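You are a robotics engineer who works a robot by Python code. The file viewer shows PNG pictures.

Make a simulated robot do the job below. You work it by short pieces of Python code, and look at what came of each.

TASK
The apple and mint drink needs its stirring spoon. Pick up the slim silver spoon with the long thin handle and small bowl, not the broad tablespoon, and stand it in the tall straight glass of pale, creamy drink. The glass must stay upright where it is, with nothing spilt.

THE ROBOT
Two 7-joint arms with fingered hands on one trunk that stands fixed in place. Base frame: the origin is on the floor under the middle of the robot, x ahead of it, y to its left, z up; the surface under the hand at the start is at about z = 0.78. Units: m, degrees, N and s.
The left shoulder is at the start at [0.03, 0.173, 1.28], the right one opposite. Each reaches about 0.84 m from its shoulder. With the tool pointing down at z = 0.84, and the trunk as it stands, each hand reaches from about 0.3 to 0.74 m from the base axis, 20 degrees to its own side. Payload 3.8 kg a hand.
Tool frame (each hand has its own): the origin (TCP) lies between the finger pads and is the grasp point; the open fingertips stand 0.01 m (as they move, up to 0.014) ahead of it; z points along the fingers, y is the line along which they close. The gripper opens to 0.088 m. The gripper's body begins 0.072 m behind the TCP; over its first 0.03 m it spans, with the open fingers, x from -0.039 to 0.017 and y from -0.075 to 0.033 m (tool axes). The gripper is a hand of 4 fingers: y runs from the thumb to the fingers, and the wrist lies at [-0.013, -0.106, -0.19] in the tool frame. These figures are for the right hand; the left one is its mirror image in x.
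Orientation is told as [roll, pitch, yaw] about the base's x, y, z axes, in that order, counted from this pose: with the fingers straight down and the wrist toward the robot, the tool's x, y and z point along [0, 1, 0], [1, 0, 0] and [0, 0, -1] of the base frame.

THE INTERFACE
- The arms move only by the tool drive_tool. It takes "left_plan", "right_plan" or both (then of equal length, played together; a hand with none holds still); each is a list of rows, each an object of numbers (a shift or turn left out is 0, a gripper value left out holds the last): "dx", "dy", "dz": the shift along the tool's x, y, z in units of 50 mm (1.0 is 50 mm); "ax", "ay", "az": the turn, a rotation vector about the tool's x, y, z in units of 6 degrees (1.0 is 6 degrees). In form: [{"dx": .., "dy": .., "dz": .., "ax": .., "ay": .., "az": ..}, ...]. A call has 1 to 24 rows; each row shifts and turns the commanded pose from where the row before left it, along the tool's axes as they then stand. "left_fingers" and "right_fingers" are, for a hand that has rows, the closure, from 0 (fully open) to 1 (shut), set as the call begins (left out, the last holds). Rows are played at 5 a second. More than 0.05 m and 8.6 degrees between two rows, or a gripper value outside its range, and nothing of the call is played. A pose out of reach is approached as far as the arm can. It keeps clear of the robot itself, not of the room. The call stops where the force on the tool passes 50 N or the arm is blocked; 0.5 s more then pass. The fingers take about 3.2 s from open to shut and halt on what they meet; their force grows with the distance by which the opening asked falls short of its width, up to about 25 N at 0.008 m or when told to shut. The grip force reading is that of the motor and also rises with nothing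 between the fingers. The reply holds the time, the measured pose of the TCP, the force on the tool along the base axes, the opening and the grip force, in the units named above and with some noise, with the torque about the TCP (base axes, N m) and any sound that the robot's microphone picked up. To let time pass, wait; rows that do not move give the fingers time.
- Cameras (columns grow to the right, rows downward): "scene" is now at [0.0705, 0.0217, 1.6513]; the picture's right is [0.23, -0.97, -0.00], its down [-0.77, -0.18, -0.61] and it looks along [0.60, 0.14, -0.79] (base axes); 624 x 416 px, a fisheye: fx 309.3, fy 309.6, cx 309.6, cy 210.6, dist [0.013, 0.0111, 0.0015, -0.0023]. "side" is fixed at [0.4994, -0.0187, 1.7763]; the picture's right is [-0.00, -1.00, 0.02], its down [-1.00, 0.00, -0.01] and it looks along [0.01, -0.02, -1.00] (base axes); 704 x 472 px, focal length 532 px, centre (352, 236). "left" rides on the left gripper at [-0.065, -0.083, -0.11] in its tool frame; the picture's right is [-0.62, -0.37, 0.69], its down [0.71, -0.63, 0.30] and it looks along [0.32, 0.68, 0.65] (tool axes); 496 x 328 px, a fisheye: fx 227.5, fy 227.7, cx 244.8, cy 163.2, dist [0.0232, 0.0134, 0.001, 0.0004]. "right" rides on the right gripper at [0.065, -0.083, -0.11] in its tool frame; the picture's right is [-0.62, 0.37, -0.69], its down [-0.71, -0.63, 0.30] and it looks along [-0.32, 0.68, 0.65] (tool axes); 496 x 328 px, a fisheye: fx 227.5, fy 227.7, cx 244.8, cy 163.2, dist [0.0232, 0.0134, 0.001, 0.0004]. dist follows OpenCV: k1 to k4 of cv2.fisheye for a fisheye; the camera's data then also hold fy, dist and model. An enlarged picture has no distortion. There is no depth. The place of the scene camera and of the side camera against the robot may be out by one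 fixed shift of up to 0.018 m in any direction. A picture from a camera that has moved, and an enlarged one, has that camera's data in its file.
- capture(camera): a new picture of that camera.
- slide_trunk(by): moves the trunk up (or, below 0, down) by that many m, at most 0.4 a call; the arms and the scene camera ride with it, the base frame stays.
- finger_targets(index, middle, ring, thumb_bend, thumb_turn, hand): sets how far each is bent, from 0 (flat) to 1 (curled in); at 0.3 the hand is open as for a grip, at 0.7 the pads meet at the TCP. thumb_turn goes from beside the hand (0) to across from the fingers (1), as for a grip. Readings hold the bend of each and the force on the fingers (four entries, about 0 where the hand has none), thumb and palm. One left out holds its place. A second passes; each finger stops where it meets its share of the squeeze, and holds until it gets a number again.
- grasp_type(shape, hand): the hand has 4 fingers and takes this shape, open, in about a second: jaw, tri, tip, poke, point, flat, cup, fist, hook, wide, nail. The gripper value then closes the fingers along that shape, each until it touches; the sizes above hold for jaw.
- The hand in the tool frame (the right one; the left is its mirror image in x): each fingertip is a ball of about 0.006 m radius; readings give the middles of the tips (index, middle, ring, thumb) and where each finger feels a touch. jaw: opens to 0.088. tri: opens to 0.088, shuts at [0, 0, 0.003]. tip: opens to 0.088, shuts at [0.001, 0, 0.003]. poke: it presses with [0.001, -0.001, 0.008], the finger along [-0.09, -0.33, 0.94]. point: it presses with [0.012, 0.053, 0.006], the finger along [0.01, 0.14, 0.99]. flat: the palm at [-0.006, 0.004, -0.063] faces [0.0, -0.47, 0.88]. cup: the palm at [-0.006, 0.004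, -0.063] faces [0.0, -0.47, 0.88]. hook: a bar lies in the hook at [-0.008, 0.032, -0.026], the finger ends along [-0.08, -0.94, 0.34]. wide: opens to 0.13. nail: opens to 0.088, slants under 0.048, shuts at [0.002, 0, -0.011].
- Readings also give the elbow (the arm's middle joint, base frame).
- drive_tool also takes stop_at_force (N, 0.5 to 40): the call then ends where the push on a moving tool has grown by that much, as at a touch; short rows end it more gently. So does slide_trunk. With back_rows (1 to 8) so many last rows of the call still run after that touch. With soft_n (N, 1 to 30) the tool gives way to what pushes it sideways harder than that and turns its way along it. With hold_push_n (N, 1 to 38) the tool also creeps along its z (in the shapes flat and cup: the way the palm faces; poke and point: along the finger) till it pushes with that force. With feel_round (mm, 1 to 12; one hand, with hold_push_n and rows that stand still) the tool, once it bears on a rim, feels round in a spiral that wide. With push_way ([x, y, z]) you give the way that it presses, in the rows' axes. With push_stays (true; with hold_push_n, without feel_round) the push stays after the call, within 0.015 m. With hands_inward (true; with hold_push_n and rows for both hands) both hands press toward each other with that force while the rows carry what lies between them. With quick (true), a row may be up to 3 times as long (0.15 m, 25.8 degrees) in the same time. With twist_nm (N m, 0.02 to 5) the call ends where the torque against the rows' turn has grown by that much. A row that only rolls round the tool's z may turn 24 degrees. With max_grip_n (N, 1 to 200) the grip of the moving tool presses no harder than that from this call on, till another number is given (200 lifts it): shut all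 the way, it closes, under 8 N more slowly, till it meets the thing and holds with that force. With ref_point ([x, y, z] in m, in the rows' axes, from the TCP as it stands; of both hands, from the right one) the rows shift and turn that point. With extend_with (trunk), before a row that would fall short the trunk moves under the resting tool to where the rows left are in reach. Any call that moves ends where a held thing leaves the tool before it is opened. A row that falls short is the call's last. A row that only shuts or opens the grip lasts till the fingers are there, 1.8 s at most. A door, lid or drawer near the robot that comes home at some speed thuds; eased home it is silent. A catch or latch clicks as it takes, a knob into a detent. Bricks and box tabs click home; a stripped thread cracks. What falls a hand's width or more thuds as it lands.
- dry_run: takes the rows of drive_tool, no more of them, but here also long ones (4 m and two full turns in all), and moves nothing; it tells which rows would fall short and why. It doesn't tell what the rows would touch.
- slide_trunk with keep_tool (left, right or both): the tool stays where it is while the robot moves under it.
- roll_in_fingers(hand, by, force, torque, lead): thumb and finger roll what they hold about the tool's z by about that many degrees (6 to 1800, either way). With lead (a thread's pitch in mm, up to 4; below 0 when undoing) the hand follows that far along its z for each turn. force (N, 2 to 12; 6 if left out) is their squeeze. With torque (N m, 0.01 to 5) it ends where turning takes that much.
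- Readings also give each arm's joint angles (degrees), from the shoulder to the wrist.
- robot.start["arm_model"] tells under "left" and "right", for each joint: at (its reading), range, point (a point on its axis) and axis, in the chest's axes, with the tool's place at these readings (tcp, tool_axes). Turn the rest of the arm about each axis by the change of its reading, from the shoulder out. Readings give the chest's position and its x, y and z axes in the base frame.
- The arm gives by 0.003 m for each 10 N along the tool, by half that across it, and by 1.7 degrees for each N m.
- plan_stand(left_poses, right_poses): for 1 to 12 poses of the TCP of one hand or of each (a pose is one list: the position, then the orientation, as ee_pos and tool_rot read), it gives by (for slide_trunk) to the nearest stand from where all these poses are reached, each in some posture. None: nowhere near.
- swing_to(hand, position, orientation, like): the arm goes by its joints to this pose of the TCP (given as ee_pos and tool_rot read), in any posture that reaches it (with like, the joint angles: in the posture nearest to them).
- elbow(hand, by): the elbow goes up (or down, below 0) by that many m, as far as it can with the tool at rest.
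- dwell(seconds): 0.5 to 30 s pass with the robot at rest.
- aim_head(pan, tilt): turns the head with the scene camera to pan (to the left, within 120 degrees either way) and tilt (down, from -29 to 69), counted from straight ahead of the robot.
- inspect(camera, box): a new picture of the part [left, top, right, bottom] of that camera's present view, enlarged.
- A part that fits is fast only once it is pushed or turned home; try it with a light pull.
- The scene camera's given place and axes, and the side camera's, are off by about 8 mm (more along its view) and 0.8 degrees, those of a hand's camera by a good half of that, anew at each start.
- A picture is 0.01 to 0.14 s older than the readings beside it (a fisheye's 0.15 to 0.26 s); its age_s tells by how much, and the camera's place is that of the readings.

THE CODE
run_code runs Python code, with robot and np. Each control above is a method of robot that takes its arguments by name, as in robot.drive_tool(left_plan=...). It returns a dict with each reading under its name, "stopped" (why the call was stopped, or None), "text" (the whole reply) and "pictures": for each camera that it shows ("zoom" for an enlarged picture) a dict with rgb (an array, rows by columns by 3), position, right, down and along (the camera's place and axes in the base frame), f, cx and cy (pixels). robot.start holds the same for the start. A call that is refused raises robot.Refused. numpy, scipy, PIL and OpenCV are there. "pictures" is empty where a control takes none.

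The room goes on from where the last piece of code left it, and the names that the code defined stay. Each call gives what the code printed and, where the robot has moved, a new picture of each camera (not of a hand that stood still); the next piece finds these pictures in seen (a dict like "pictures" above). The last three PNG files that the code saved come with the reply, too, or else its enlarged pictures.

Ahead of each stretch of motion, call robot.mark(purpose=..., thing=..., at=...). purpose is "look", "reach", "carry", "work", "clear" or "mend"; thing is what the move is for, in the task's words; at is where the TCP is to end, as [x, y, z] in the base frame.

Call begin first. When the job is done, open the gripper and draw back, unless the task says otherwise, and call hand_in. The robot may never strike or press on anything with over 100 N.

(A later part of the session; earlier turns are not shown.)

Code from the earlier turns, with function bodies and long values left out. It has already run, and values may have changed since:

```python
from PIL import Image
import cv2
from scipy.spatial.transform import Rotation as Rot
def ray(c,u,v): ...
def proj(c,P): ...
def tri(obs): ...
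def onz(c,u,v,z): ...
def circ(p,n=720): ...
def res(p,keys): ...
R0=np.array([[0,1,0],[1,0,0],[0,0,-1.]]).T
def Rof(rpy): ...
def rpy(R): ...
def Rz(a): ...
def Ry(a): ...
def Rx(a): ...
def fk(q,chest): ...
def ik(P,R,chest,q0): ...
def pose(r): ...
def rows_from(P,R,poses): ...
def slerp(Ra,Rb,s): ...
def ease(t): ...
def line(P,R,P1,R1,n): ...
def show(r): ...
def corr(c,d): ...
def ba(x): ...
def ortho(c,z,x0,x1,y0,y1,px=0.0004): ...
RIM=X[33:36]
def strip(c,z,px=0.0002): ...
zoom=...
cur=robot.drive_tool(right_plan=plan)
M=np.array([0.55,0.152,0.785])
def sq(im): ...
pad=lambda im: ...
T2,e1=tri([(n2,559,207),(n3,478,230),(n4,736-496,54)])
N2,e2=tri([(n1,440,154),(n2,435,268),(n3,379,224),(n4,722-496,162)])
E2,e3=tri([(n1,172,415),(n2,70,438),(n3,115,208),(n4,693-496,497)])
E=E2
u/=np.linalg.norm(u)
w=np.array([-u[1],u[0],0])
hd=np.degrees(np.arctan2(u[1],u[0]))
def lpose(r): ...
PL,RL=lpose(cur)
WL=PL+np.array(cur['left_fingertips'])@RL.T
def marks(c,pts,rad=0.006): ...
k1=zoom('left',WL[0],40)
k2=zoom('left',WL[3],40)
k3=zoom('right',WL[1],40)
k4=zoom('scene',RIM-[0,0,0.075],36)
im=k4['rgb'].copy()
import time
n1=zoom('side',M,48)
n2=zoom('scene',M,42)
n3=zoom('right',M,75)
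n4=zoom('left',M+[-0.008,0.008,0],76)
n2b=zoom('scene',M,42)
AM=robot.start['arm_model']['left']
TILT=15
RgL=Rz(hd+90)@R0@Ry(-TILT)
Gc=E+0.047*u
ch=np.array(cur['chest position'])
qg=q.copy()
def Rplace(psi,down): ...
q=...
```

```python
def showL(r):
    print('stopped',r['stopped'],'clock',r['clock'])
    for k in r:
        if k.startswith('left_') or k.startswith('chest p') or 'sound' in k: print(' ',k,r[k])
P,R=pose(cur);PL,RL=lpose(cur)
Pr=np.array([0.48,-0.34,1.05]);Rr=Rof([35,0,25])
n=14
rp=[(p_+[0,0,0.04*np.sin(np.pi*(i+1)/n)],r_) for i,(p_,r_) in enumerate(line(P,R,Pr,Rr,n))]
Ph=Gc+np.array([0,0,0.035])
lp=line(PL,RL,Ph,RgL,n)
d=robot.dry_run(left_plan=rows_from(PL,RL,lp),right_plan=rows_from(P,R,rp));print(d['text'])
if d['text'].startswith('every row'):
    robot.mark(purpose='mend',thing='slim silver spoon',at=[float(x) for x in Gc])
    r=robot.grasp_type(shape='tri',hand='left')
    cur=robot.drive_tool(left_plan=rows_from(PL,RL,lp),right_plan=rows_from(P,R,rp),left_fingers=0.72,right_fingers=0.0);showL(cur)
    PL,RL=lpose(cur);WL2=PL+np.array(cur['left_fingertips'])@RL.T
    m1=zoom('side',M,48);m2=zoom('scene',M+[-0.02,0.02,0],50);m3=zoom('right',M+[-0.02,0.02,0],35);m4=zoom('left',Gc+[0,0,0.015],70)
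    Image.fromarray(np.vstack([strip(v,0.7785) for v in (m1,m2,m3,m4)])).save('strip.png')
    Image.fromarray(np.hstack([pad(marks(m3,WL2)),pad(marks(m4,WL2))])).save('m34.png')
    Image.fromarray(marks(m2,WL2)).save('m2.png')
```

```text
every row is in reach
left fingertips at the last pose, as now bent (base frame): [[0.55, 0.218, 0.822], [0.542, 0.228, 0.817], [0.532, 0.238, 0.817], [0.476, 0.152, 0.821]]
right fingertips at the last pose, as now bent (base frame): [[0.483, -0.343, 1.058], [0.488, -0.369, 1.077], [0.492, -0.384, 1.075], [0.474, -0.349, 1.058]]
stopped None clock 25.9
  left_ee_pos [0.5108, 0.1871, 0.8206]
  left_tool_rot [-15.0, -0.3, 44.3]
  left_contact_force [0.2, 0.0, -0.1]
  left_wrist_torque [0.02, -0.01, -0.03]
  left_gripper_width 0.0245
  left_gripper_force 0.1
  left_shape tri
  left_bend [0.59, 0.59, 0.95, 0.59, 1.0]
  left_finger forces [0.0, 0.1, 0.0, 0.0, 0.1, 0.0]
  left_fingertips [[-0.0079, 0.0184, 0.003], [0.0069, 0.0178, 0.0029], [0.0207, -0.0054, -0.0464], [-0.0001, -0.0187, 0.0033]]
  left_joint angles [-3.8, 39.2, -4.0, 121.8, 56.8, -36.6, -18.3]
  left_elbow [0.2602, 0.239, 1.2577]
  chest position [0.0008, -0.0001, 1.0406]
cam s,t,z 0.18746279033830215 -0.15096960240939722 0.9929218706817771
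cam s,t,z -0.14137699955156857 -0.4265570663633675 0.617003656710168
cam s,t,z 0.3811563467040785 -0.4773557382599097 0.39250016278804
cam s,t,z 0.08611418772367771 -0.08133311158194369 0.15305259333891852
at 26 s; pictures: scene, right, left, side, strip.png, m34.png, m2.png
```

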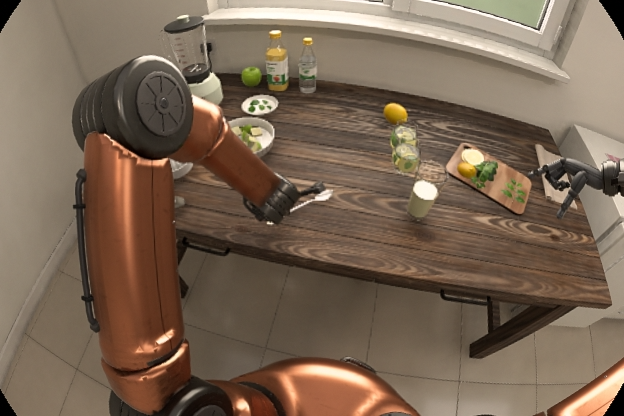

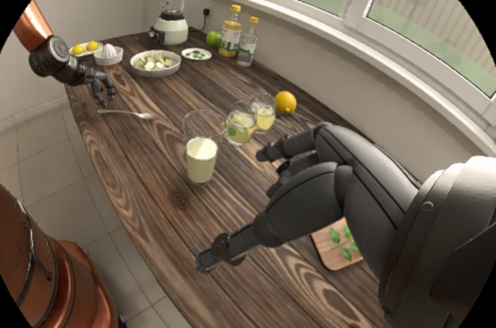

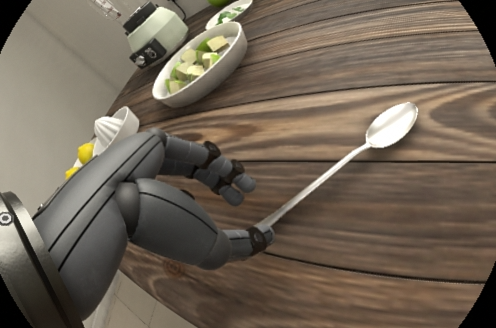

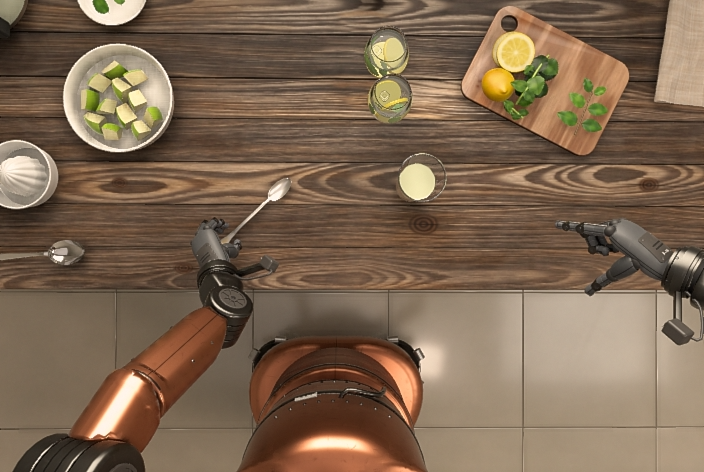

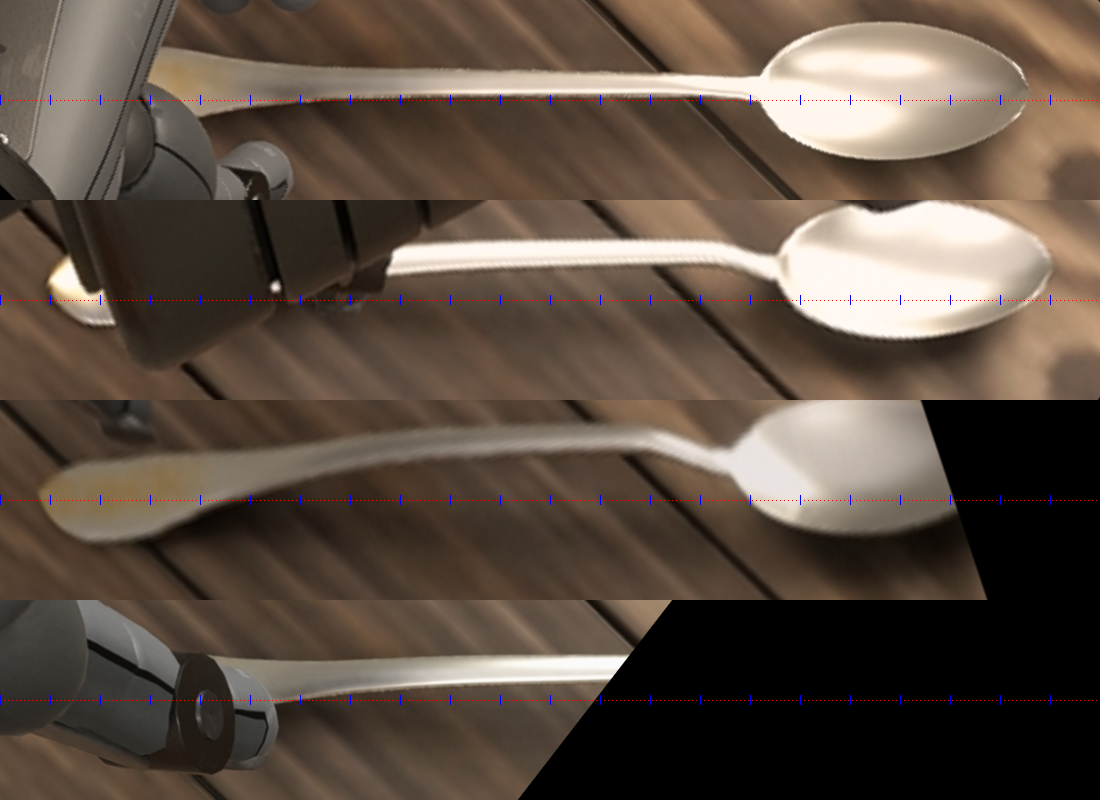

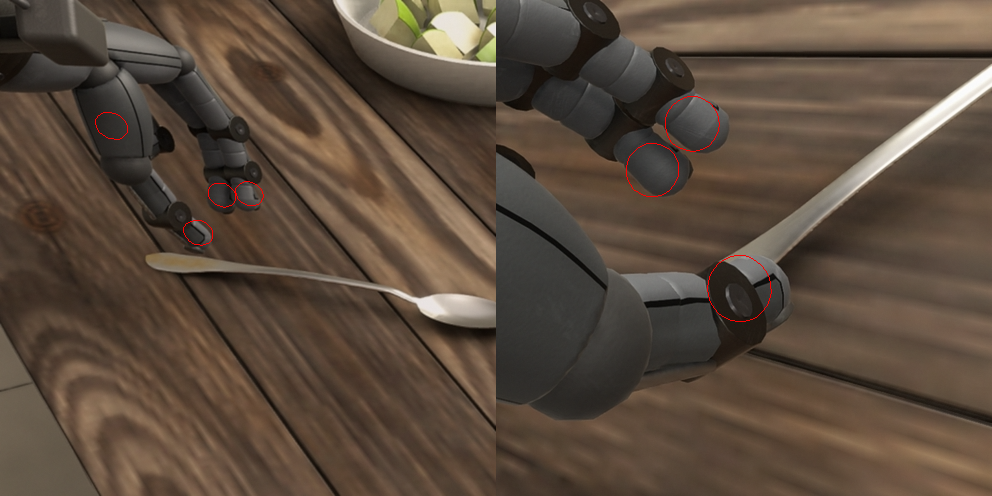

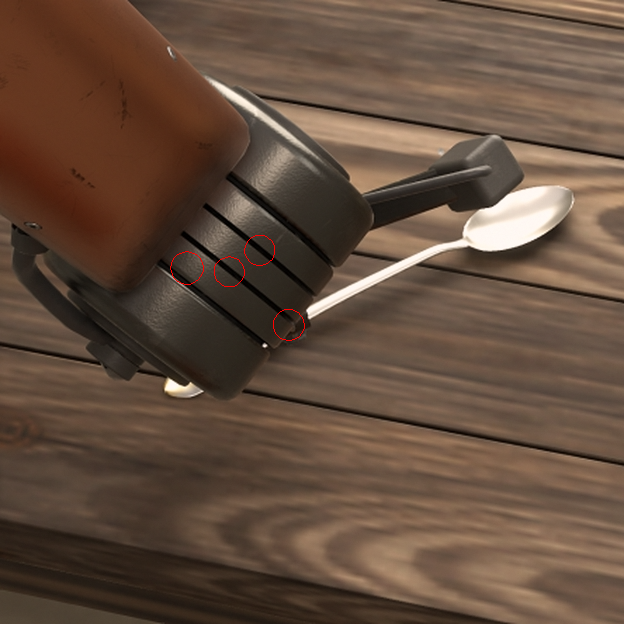

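```python
TILT=9
RgL=Rz(hd+90-0.4)@R0@Ry(-TILT)
Gc=E+0.055*u+0.002*w;Gc[2]=0.790
PL,RL=lpose(cur)
robot.mark(purpose='mend',thing='slim silver spoon',at=[float(x) for x in Gc])
cur=robot.drive_tool(left_plan=rows_from(PL,RL,line(PL,RL,Gc+[0,0,0.004],RgL,5)),left_fingers=0.78)
PL,RL=lpose(cur);print(PL,Gc)
dd=Gc-PL;dd[2]=-0.001
dn=[float(x) for x in RL.T@np.array([0,0,-1.])]
cur=robot.drive_tool(left_plan=rows_from(PL,RL,[(PL+dd,RL)])+[dict(dx=0.0)]*3,hold_push_n=2,push_way=dn);showL(cur)
def stz(r):
    PL,RL=lpose(r);Wt=PL+np.array(r['left_fingertips'])@RL.T
    print('tips s,t,z\n',np.stack([(Wt-E)@u,(Wt-E)@w,Wt[:,2]],1))
    print('touch',[None if t is None else PL+RL@t for t in r.get('left_touch',[])])
stz(cur)
m3=zoom('right',Gc,18);m4=zoom('left',Gc,45)
```

```text
[0.5221 0.1828 0.7957] [0.5201 0.1824 0.79  ]
stopped None clock 28.3
  left_ee_pos [0.5189, 0.1819, 0.7912]
  left_tool_rot [-9.2, 0.0, 43.6]
  left_contact_force [0.5, 0.8, 0.0]
  left_mean force [0.0, 0.06, -0.31]
  left_wrist_torque [0.03, 0.0, -0.01]
  left_gripper_width 0.019
  left_gripper_force 0.1
  left_shape tri
  left_bend [0.6, 0.61, 0.95, 0.61, 1.0]
  left_finger forces [0.0, 0.1, 0.0, 0.0, 0.0, 0.1]
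  left_fingertips [[-0.0066, 0.0155, 0.0036], [0.0076, 0.016, 0.0047], [0.0207, -0.0054, -0.0464], [0.0001, -0.0164, 0.0018]]
  left_joint angles [-5.7, 45.6, -5.1, 115.8, 64.8, -37.7, -26.8]
  left_elbow [0.2849, 0.2212, 1.2332]
  chest position [0.0009, -0.0002, 1.0403]
tips s,t,z
 [[ 0.0618  0.0162  0.7887]
 [ 0.0479  0.0169  0.7853]
 [ 0.0266 -0.0043  0.8337]
 [ 0.0546 -0.0156  0.7894]]
touch []
at 28 s; pictures: scene, left, side, 135_zoom.png, 137_zoom.png
```

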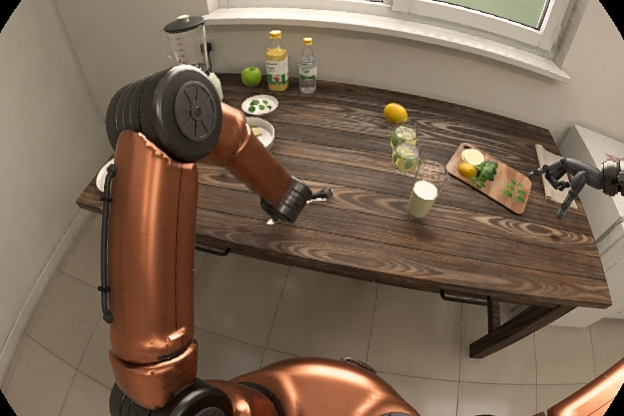

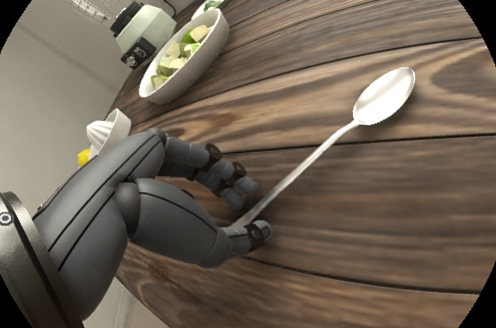

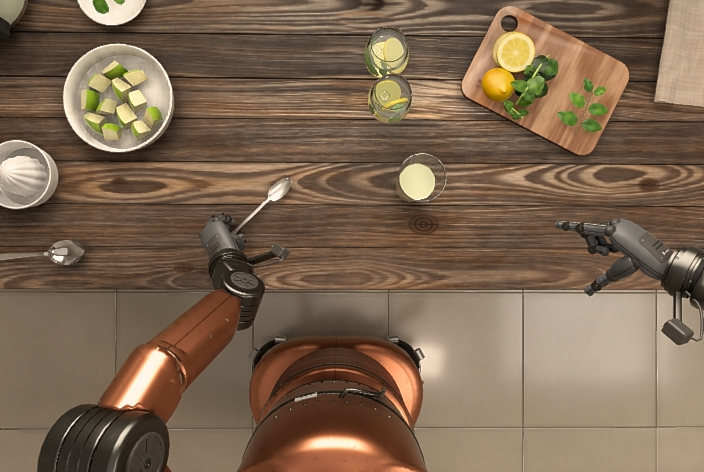

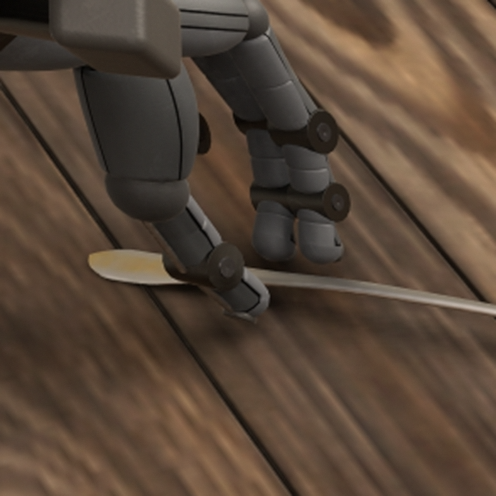

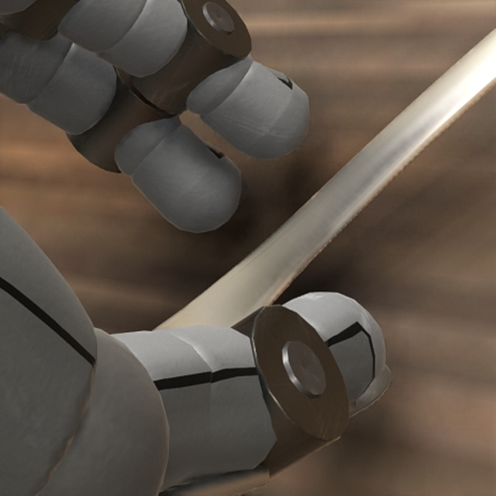

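```python
PL,RL=lpose(cur)
cur=robot.drive_tool(left_plan=rows_from(PL,RL,[(PL+[0,0,-0.0015]+0.0007*w+0.001*u,RL)])+[dict(dx=0.0)]*3,hold_push_n=3,push_way=dn);showL(cur);stz(cur)
m3=zoom('right',Gc,18);m4=zoom('left',Gc,45)
```

```text
stopped None clock 29.6
  left_ee_pos [0.5203, 0.1822, 0.7917]
  left_tool_rot [-9.2, -0.2, 43.9]
  left_contact_force [0.1, -0.3, 3.0]
  left_mean force [-0.19, 0.8, 3.29]
  left_wrist_torque [0.07, -0.01, -0.01]
  left_gripper_width 0.0194
  left_gripper_force 0.1
  left_shape tri
  left_bend [0.6, 0.62, 0.95, 0.61, 1.0]
  left_finger forces [0.0, 3.5, 0.1, 0.1, 0.0, 0.0]
  left_fingertips [[-0.0066, 0.0155, 0.0036], [0.0072, 0.0148, 0.0028], [0.0207, -0.0054, -0.0464], [0.0001, -0.0164, 0.0018]]
  left_touch [None, [0.0106, 0.0139, 0.0108], None, None]
  left_joint angles [-5.7, 45.8, -5.1, 115.6, 64.6, -37.8, -26.6]
  left_elbow [0.2835, 0.22, 1.2349]
  chest position [0.0006, -0.0002, 1.0403]
tips s,t,z
 [[ 0.0624  0.0175  0.7893]
 [ 0.0487  0.0169  0.7878]
 [ 0.0274 -0.0034  0.8342]
 [ 0.0554 -0.0144  0.7898]]
touch [None, array([0.5243, 0.1982, 0.7794]), None, None]
at 30 s; pictures: scene, side, 141_zoom.png, 143_zoom.png
```

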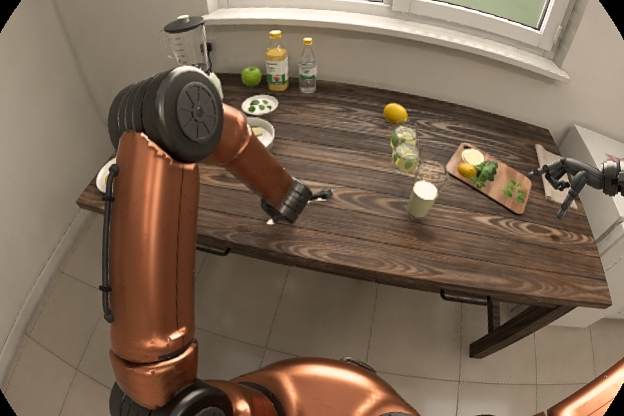

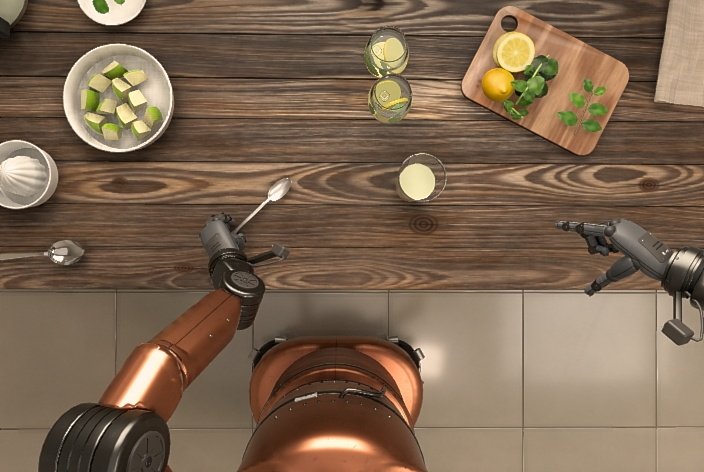

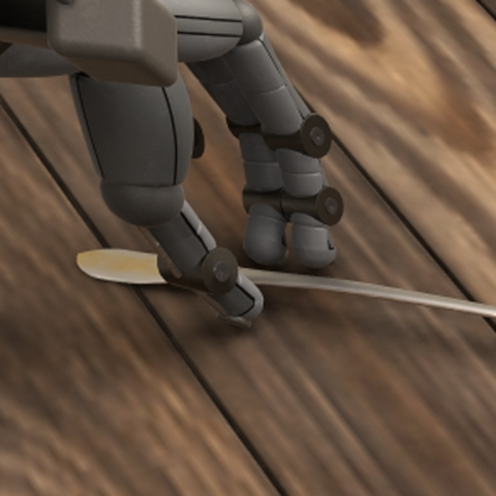

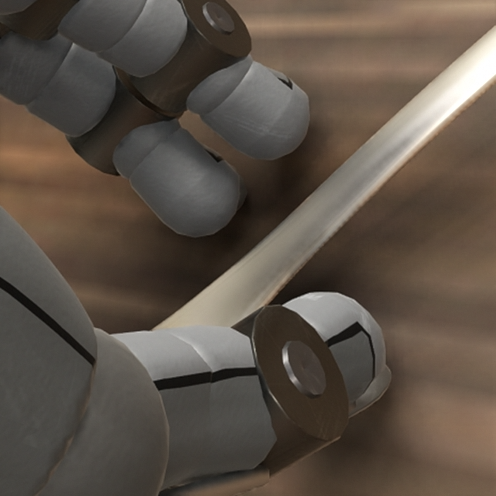

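```python
PL,RL=lpose(cur)
R2=RL@Ry(2.0)
cur=robot.drive_tool(left_plan=rows_from(PL,RL,line(PL,RL,PL+0.0075*u+0.0005*w+[0,0,0.0002],R2,2)))
cur=robot.drive_tool(left_plan=[dict(dx=0.0)]*3,left_fingers=1.0,max_grip_n=16);showL(cur);stz(cur)
PL,RL=lpose(cur)
m3=zoom('right',PL+0.03*u,32);m4=zoom('left',PL,45);m1=zoom('side',M,48)
```

```text
stopped None clock 32.4
  left_ee_pos [0.5252, 0.1764, 0.7901]
  left_tool_rot [-7.1, 0.3, 43.6]
  left_contact_force [-0.6, -0.7, 2.9]
  left_mean force [0.29, 0.75, 2.44]
  left_wrist_torque [0.01, 0.0, 0.03]
  left_gripper_width 0.0003
  left_gripper_force 8.0
  left_shape tri
  left_bend [0.71, 0.71, 1.0, 0.74, 1.0]
  left_finger forces [0.5, 0.1, 0.0, 0.0, 0.0, 0.0]
  left_fingertips [[-0.0079, 0.002, 0.0026], [0.0064, 0.0035, 0.0029], [0.0213, -0.0049, -0.0535], [0.0002, 0.0001, 0.0004]]
  left_joint angles [-7.4, 47.1, -5.7, 113.2, 70.0, -37.8, -31.8]
  left_elbow [0.2877, 0.2123, 1.2337]
  chest position [0.0007, -0.0002, 1.0403]
tips s,t,z
 [[ 0.071   0.0034  0.7885]
 [ 0.0569  0.005   0.7864]
 [ 0.0351 -0.0029  0.8406]
 [ 0.0627  0.0016  0.7897]]
touch []
at 32 s; pictures: scene, left, side, 148_zoom.png, 150_zoom.png, 152_zoom.png
```

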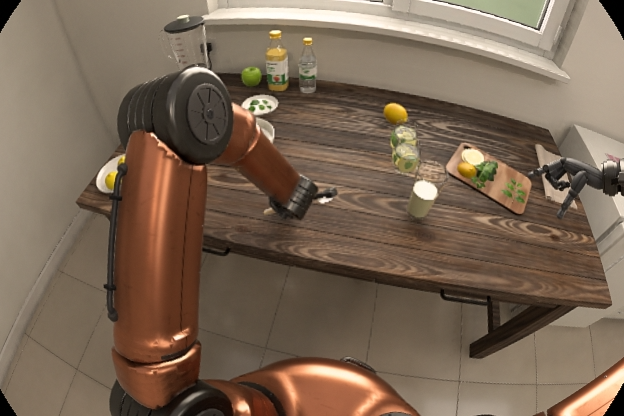

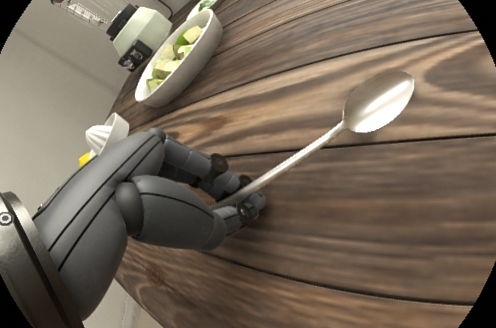

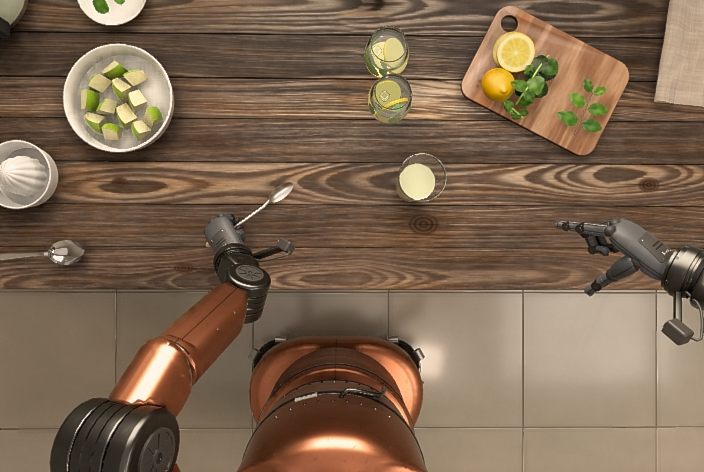

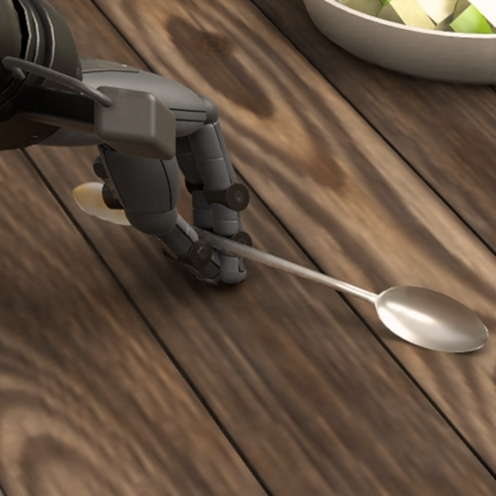

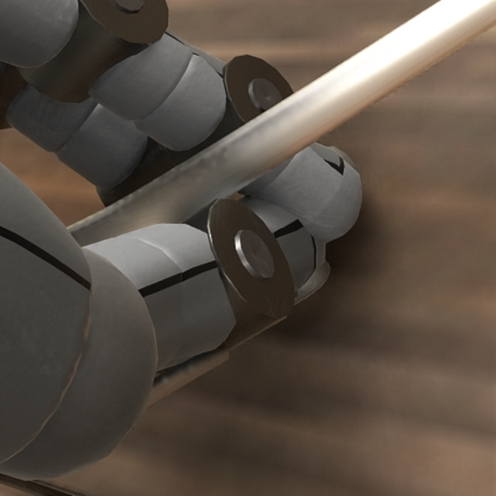

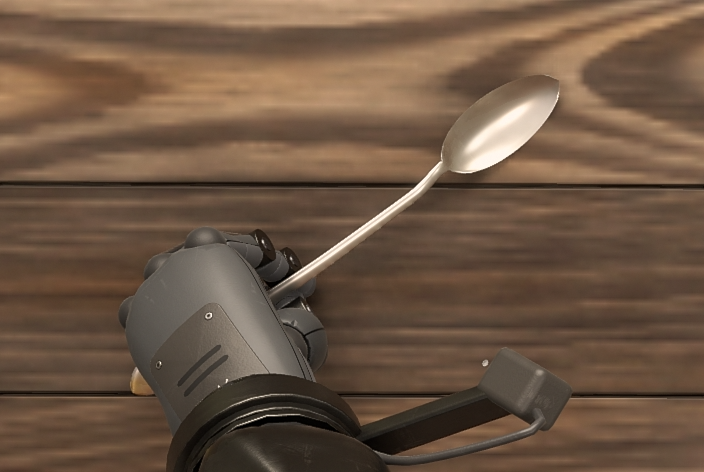

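```python
PL,RL=lpose(cur)
robot.mark(purpose='mend',thing='slim silver spoon',at=[float(x) for x in PL-0.01*u])
cur=robot.drive_tool(left_plan=rows_from(PL,RL,[(PL+[0,0,0.0015],RL)])+[dict(dx=0.0)]*6,left_fingers=0.76);showL(cur);stz(cur)
PL,RL=lpose(cur);WL2=PL+np.array(cur['left_fingertips'])@RL.T
m1=zoom('side',M,48);m2=zoom('scene',M+[-0.01,0.01,0],50);m3=zoom('right',M,38);m4=zoom('left',PL+0.04*u,120);m5=zoom('left',PL,45)
Image.fromarray(np.vstack([strip(v,0.7785) for v in (m1,m2,m3,m4)])).save('strip.png')
Image.fromarray(np.hstack([pad(marks(m3,WL2)),pad(marks(m5,WL2))])).save('m34.png')
```

```text
stopped None clock 34.0
  left_ee_pos [0.5263, 0.1777, 0.7905]
  left_tool_rot [-7.1, 0.2, 43.6]
  left_contact_force [-0.3, 0.7, 1.2]
  left_mean force [-0.12, -0.27, 0.9]
  left_wrist_torque [0.07, 0.0, 0.01]
  left_gripper_width 0.0217
  left_gripper_force 0.0
  left_shape tri
  left_bend [0.6, 0.59, 0.95, 0.61, 1.0]
  left_finger forces [0.1, 2.4, 0.0, 0.1, 0.0, 0.0]
  left_fingertips [[-0.0065, 0.0172, 0.0026], [0.0067, 0.0182, 0.0035], [0.0214, -0.0064, -0.0456], [0.0001, -0.017, 0.0027]]
  left_touch [None, [0.0106, 0.0166, 0.0101], None, None]
  left_joint angles [-7.5, 46.9, -5.7, 113.2, 70.3, -37.7, -32.1]
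  left_elbow [0.2901, 0.212, 1.2332]
  chest position [0.0007, -0.0003, 1.0403]
tips s,t,z
 [[ 0.0696  0.0203  0.7887]
 [ 0.0567  0.0214  0.7861]
 [ 0.0358 -0.0028  0.8331]
 [ 0.0628 -0.0138  0.7879]]
touch [None, array([0.5319, 0.1958, 0.7791]), None, None]
cam s,t,z 0.18746279033830215 -0.15096960240939722 0.9929218706817771
cam s,t,z -0.14130317016029634 -0.4267663963859596 0.6167048349616548
cam s,t,z 0.38108518686312565 -0.4772866771336247 0.39260165279190873
cam s,t,z 0.11649012365223878 -0.07712614710465006 0.11761393622772176
at 34 s; pictures: scene, left, side, strip.png, m34.png
```

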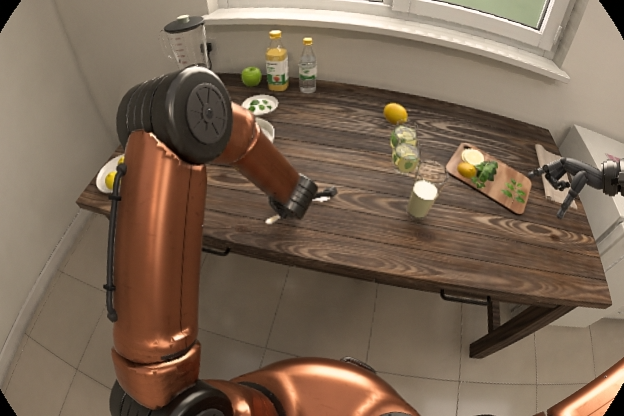

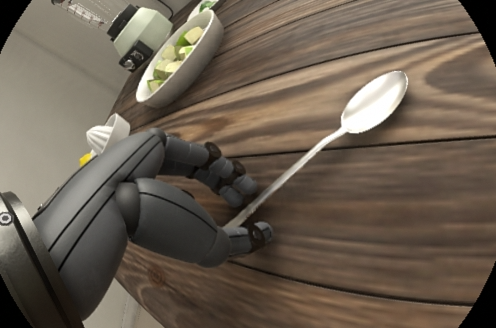

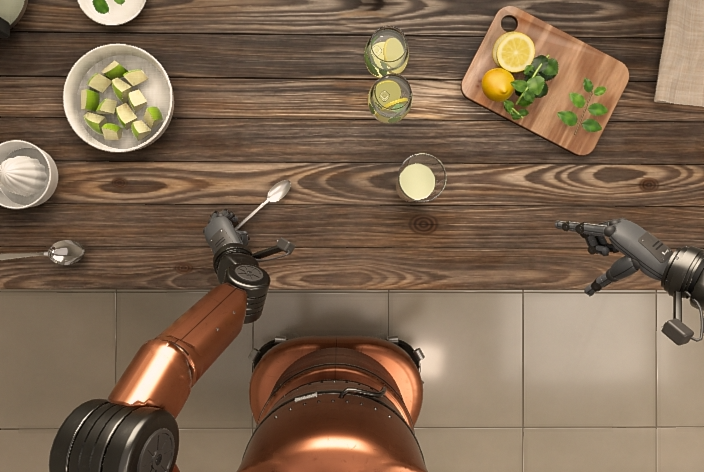

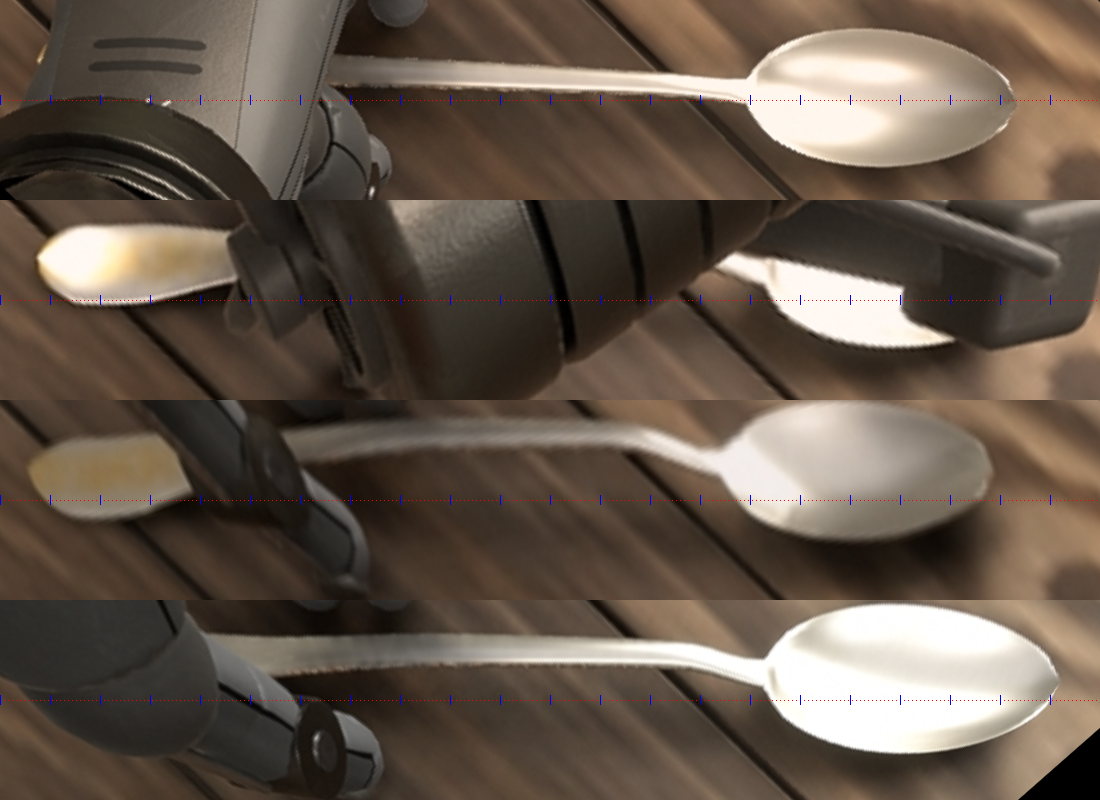

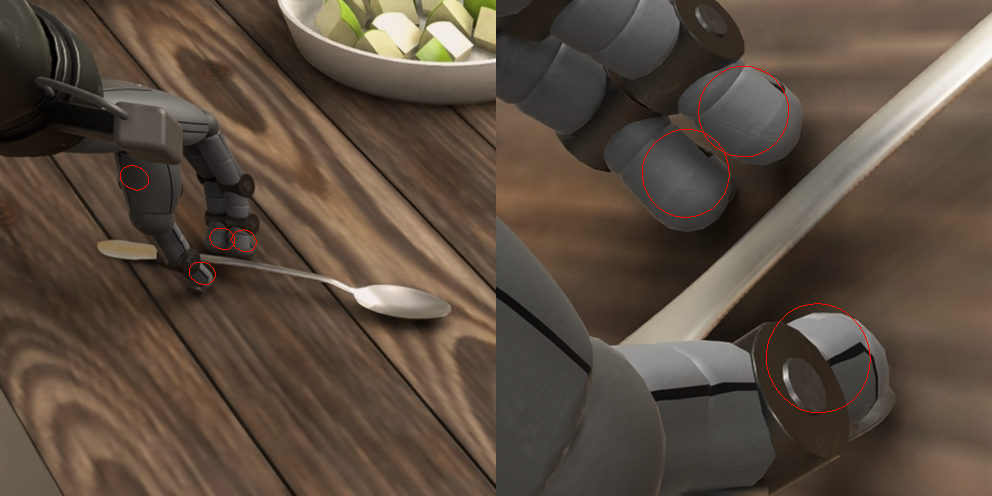

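```python
E=E-0.0022*u+0.0073*w;hd-=2.35;u=np.array([np.cos(np.radians(hd)),np.sin(np.radians(hd)),0]);w=np.array([-u[1],u[0],0])
TILT=4.5
RgL=Rz(hd+90)@R0@Ry(-TILT)
Gc=E+0.049*u-0.0003*w;Gc[2]=0.7909
PL,RL=lpose(cur)
ps=line(PL,RL,Gc,RgL,3);ps[0]=(ps[0][0]+[0,0,0.001],ps[0][1]);ps[1]=(ps[1][0]+[0,0,0.001],ps[1][1])
cur=robot.drive_tool(left_plan=rows_from(PL,RL,ps));stz(cur);print(cur['left_ee_pos'],Gc,cur['left_finger forces'])
PL,RL=lpose(cur);err=Gc-PL;print('err',err@u,err@w,err[2])
first=rows_from(PL,RL,[(PL+0.7*(err@w)*w,RL)]) if abs(err@w)>0.001 else [dict(dx=0.0)]
cur=robot.drive_tool(left_plan=first+[dict(dx=0.0)]*7,left_fingers=0.95,max_grip_n=5);showL(cur);stz(cur)
PL,RL=lpose(cur)
m3=zoom('right',PL+0.03*u,32);m4=zoom('left',PL,35);m1=zoom('side',M,48)
```

```text
tips s,t,z
 [[ 0.0562  0.017   0.7895]
 [ 0.0428  0.0173  0.7878]
 [ 0.0247 -0.0064  0.8355]
 [ 0.0496 -0.0172  0.7891]]
touch []
[0.5169, 0.1901, 0.7917] [0.5165 0.1904 0.7909] [0.0, 0.1, 0.0, 0.0, 0.1, 0.0]
err -0.0005031451785266854 -0.00011074483629672128 -0.0007999999999999119
stopped None clock 37.7
  left_ee_pos [0.5157, 0.1896, 0.7934]
  left_tool_rot [-4.4, 0.1, 41.8]
  left_contact_force [1.4, -1.2, 3.1]
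  left_mean force [-0.04, 0.21, 2.14]
  left_wrist_torque [-0.01, 0.0, 0.02]
  left_gripper_width 0.0052
  left_gripper_force 1.3
  left_shape tri
  left_bend [0.7, 0.7, 0.99, 0.68, 1.0]
  left_finger forces [0.0, 1.8, 0.0, 0.0, 1.2, 0.0]
  left_fingertips [[-0.0071, 0.0075, 0.0031], [0.0077, 0.0065, 0.0025], [0.0212, -0.0045, -0.0513], [-0.0004, -0.0046, 0.0006]]
  left_touch [None, [0.0079, 0.0029, 0.0074], None, [-0.0003, -0.0031, 0.0067]]
  left_joint angles [-7.4, 45.5, -6.9, 114.6, 70.8, -37.2, -35.8]
  left_elbow [0.2846, 0.2143, 1.237]
  chest position [0.0007, -0.0002, 1.0403]
tips s,t,z
 [[ 0.0564  0.0061  0.7908]
 [ 0.0416  0.0051  0.7903]
 [ 0.024  -0.0058  0.8429]
 [ 0.0495 -0.006   0.7928]]
touch [None, array([0.513 , 0.197 , 0.7854]), None, array([0.5139, 0.1869, 0.7867])]
at 38 s; pictures: scene, left, side, 169_zoom.png, 171_zoom.png, 173_zoom.png
```

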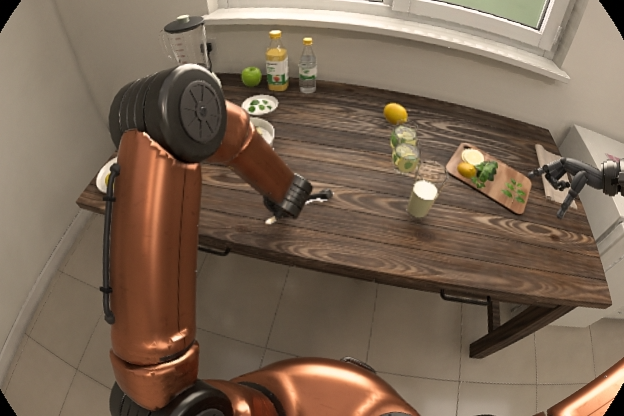

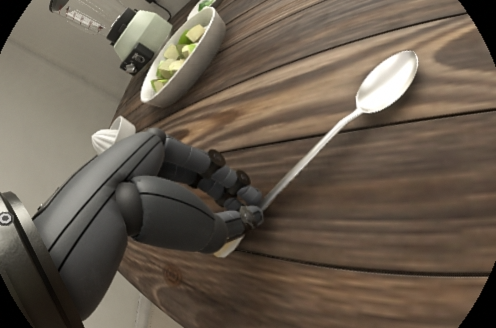

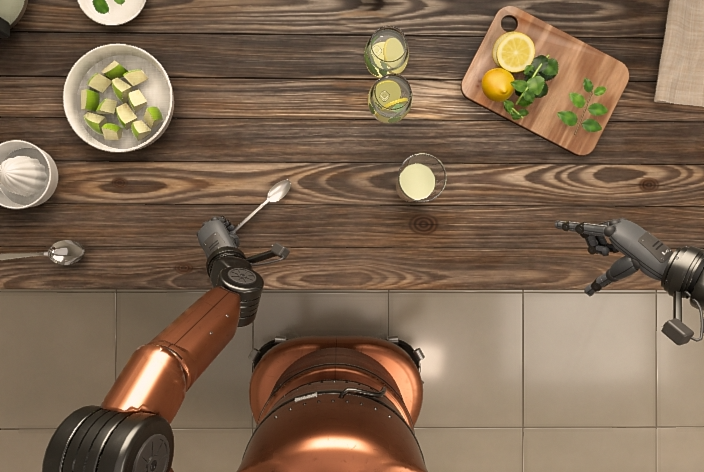

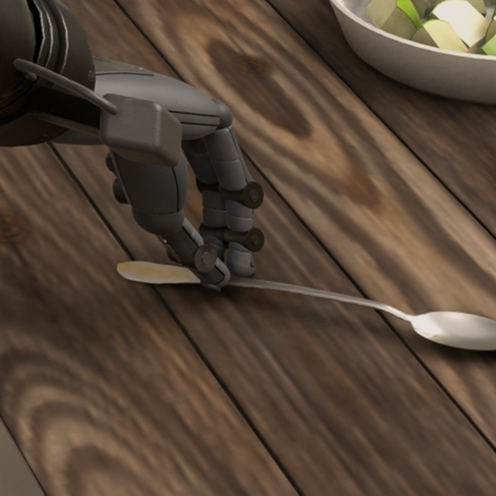

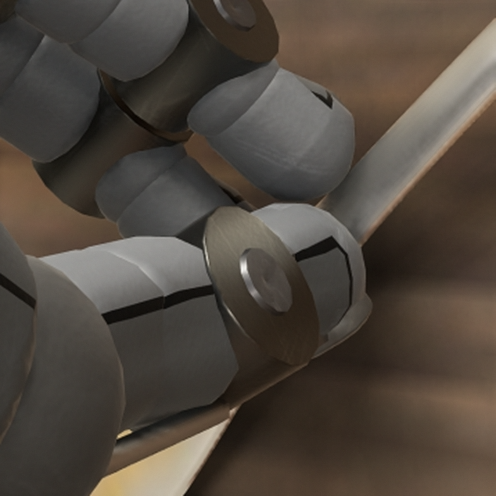

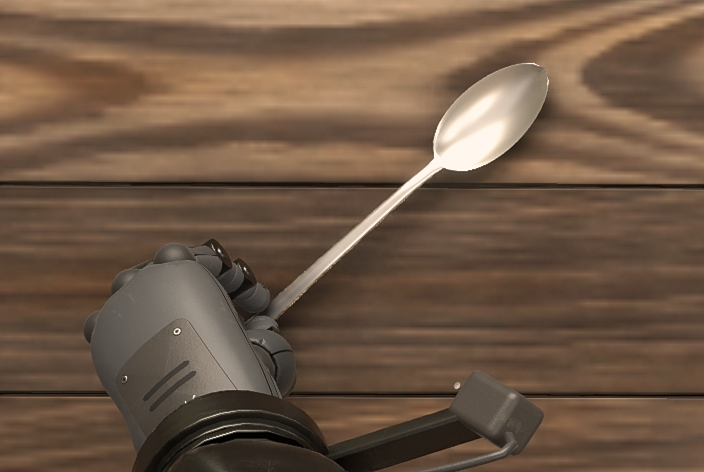

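```python
m2=zoom('scene',M+[-0.01,0.01,0],50)
st0=np.vstack([strip(v,0.7785) for v in (m1,m2)])
TILT=3.0
RgL=Rz(hd+90)@R0@Ry(-TILT)@Rx(-4.5)
print('y axis',RgL[:,1])
Gc=E+0.054*u-0.0003*w;Gc[2]=0.7915
PL,RL=lpose(cur)
assert RgL[2,1]>0
ps=[(PL+[0,0,0.001],RL),(PL+[0,0,0.002],RL)]+line(PL+[0,0,0.002],RL,Gc,RgL,4)
cur=robot.drive_tool(left_plan=rows_from(PL,RL,ps),left_fingers=0.82);stz(cur);print(cur['left_ee_pos'],Gc,cur['left_finger forces'])
PL,RL=lpose(cur);err=Gc-PL;err[2]=-0.001
dn=[float(x) for x in RL.T@np.array([0,0,-1.])]
cur=robot.drive_tool(left_plan=rows_from(PL,RL,[(PL+0.7*err,RL)])+[dict(dx=0.0)]*5,hold_push_n=4,push_way=dn);showL(cur);stz(cur)
PL,RL=lpose(cur)
m1=zoom('side',M,48);m2=zoom('scene',M+[-0.01,0.01,0],50);m3=zoom('right',PL,20);m5=zoom('left',PL,40)
Image.fromarray(np.vstack([st0]+[strip(v,0.7785) for v in (m1,m2)])).save('strip.png')
Image.fromarray(np.hstack([pad(m3['rgb']),pad(m5['rgb'])])).save('m34.png')
```

```text
cam s,t,z 0.19599292804332402 -0.15035961307061102 0.9929218706817771
cam s,t,z -0.1211878383136255 -0.43940509358109164 0.6167048349616548
y axis [0.7405 0.6675 0.0784]
tips s,t,z
 [[ 0.0629  0.0134  0.7907]
 [ 0.0483  0.0126  0.7894]
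 [ 0.0326 -0.0104  0.8363]
 [ 0.0549 -0.0152  0.7884]]
touch [None, None, None, array([0.5099, 0.1733, 0.7801])]
[0.5205, 0.185, 0.7915] [0.5198 0.1867 0.7915] [0.0, 0.0, 0.1, 0.1, 2.7, 0.1]
stopped None clock 40.9
  left_ee_pos [0.5199, 0.188, 0.7911]
  left_tool_rot [-3.0, -4.6, 42.1]
  left_contact_force [-0.5, 0.3, 2.6]
  left_mean force [-1.1, -0.33, 3.83]
  left_wrist_torque [-0.02, 0.04, -0.02]
  left_gripper_width 0.0181
  left_gripper_force 0.1
  left_shape tri
  left_bend [0.62, 0.63, 0.95, 0.61, 1.0]
  left_finger forces [0.1, 0.1, 0.0, 0.0, 2.9, 0.0]
  left_fingertips [[-0.0071, 0.0142, 0.0023], [0.0076, 0.0133, 0.0027], [0.0205, -0.0061, -0.0466], [-0.001, -0.0145, 0.0021]]
  left_touch [None, None, None, [-0.0035, -0.0173, 0.01]]
  left_joint angles [-9.5, 48.0, -7.3, 114.6, 67.8, -42.8, -31.5]
  left_elbow [0.2904, 0.2015, 1.2306]
  chest position [0.0005, -0.0003, 1.0403]
tips s,t,z
 [[ 0.0602  0.015   0.7903]
 [ 0.0455  0.0141  0.7891]
 [ 0.0302 -0.0092  0.8359]
 [ 0.0543 -0.0136  0.7879]]
touch [None, None, None, array([0.5104, 0.174 , 0.7799])]
cam s,t,z 0.19599292804332402 -0.15035961307061102 0.9929218706817771
cam s,t,z -0.121320326678856 -0.4395532811659386 0.6167058376890266
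at 41 s; pictures: scene, left, side, strip.png, m34.png
```

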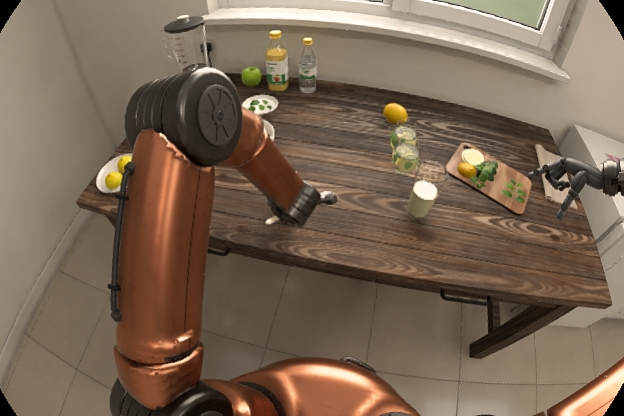

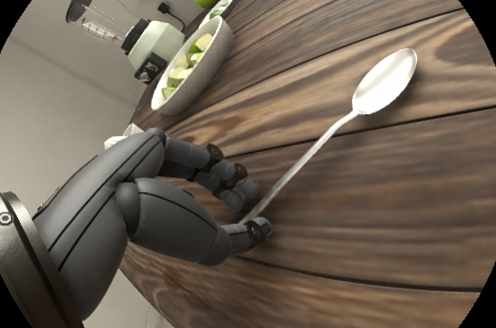

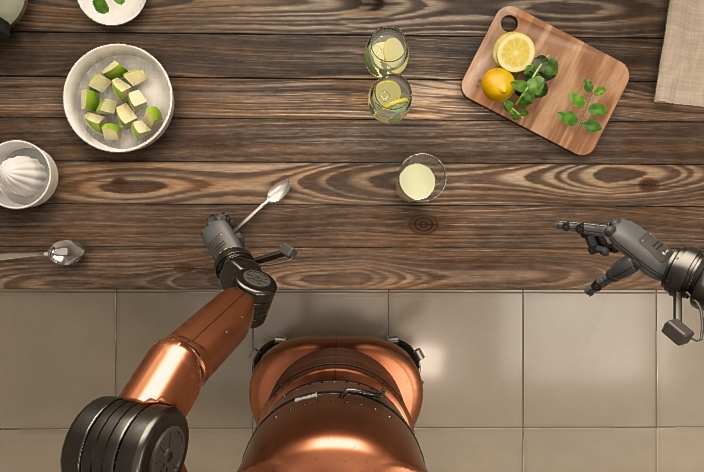

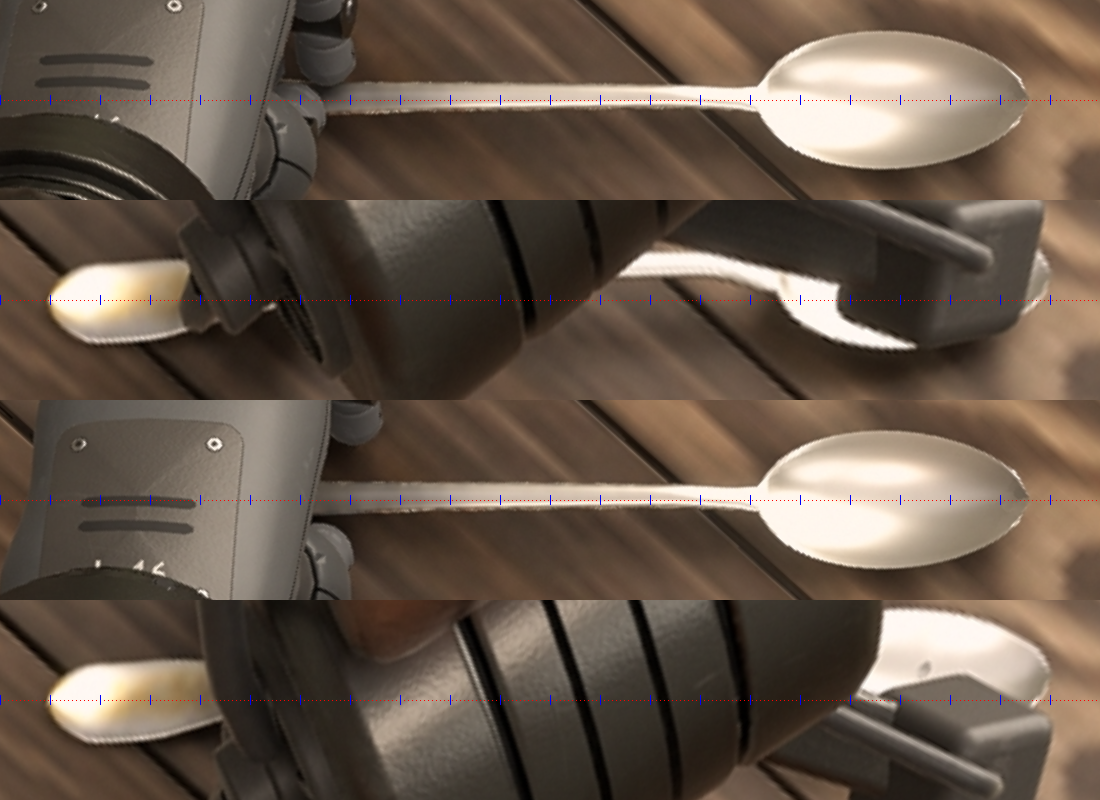

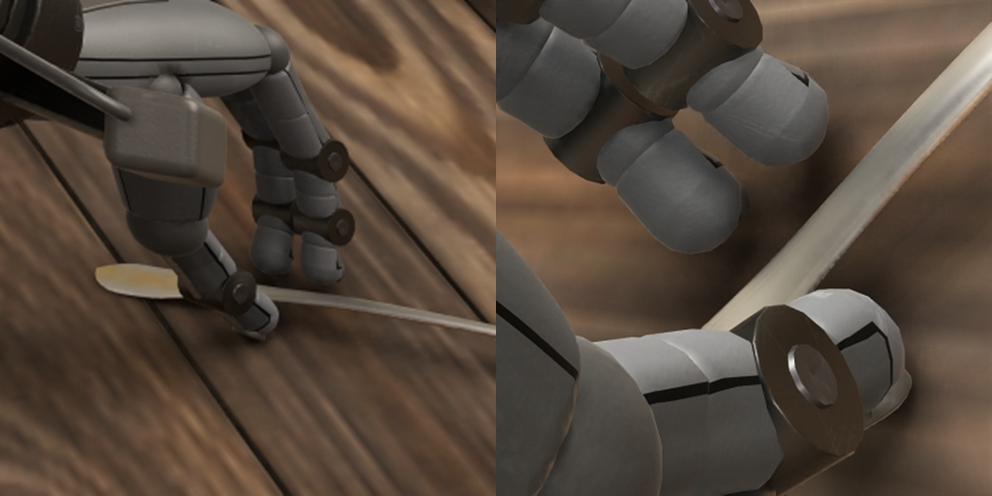

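```python
RgL=Rz(hd+90)@R0@Ry(-2.5)@Rx(-2.2)
Gc=E+0.056*u-0.0012*w;Gc[2]=0.7902
PL,RL=lpose(cur)
dn=[float(x) for x in RL.T@np.array([0,0,-1.])]
cur=robot.drive_tool(left_plan=rows_from(PL,RL,line(PL,RL,Gc,RgL,2))+[dict(dx=0.0)]*3,hold_push_n=5,push_way=dn);showL(cur);stz(cur)
PL,RL=lpose(cur)
m1=zoom('side',M,48);m3=zoom('right',PL,20);m5=zoom('left',PL,40)
Image.fromarray(np.vstack([strip(v,0.7785) for v in (m1,)])).save('strip.png')
Image.fromarray(np.hstack([pad(m3['rgb']),pad(m5['rgb'])])).save('m34.png')
```

```text
stopped None clock 42.4
  left_ee_pos [0.5221, 0.1858, 0.7892]
  left_tool_rot [-2.8, -2.4, 42.0]
  left_contact_force [0.2, 1.7, 2.9]
  left_mean force [0.12, 1.29, 5.06]
  left_wrist_torque [-0.01, 0.07, -0.01]
  left_gripper_width 0.0184
  left_gripper_force 0.0
  left_shape tri
  left_bend [0.62, 0.63, 0.95, 0.61, 1.0]
  left_finger forces [0.0, 0.1, 0.0, 0.0, 3.5, 0.1]
  left_fingertips [[-0.0071, 0.0142, 0.0023], [0.0076, 0.0133, 0.0027], [0.0205, -0.0061, -0.0466], [-0.0001, -0.014, 0.0015]]
  left_touch [None, None, None, [-0.0029, -0.0172, 0.0092]]
  left_joint angles [-9.2, 47.7, -7.2, 113.2, 71.6, -40.5, -35.7]
  left_elbow [0.2898, 0.2022, 1.2323]
  chest position [0.0006, -0.0002, 1.0403]
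tips s,t,z
 [[ 0.0633  0.0151  0.7878]
 [ 0.0487  0.0142  0.7867]
 [ 0.0335 -0.0073  0.8344]
 [ 0.0564 -0.0131  0.7871]]
touch [None, None, None, array([0.5118, 0.1721, 0.7794])]
cam s,t,z 0.19599292804332402 -0.15035961307061102 0.9929218706817771
at 42 s; pictures: scene, side, strip.png, m34.png
```

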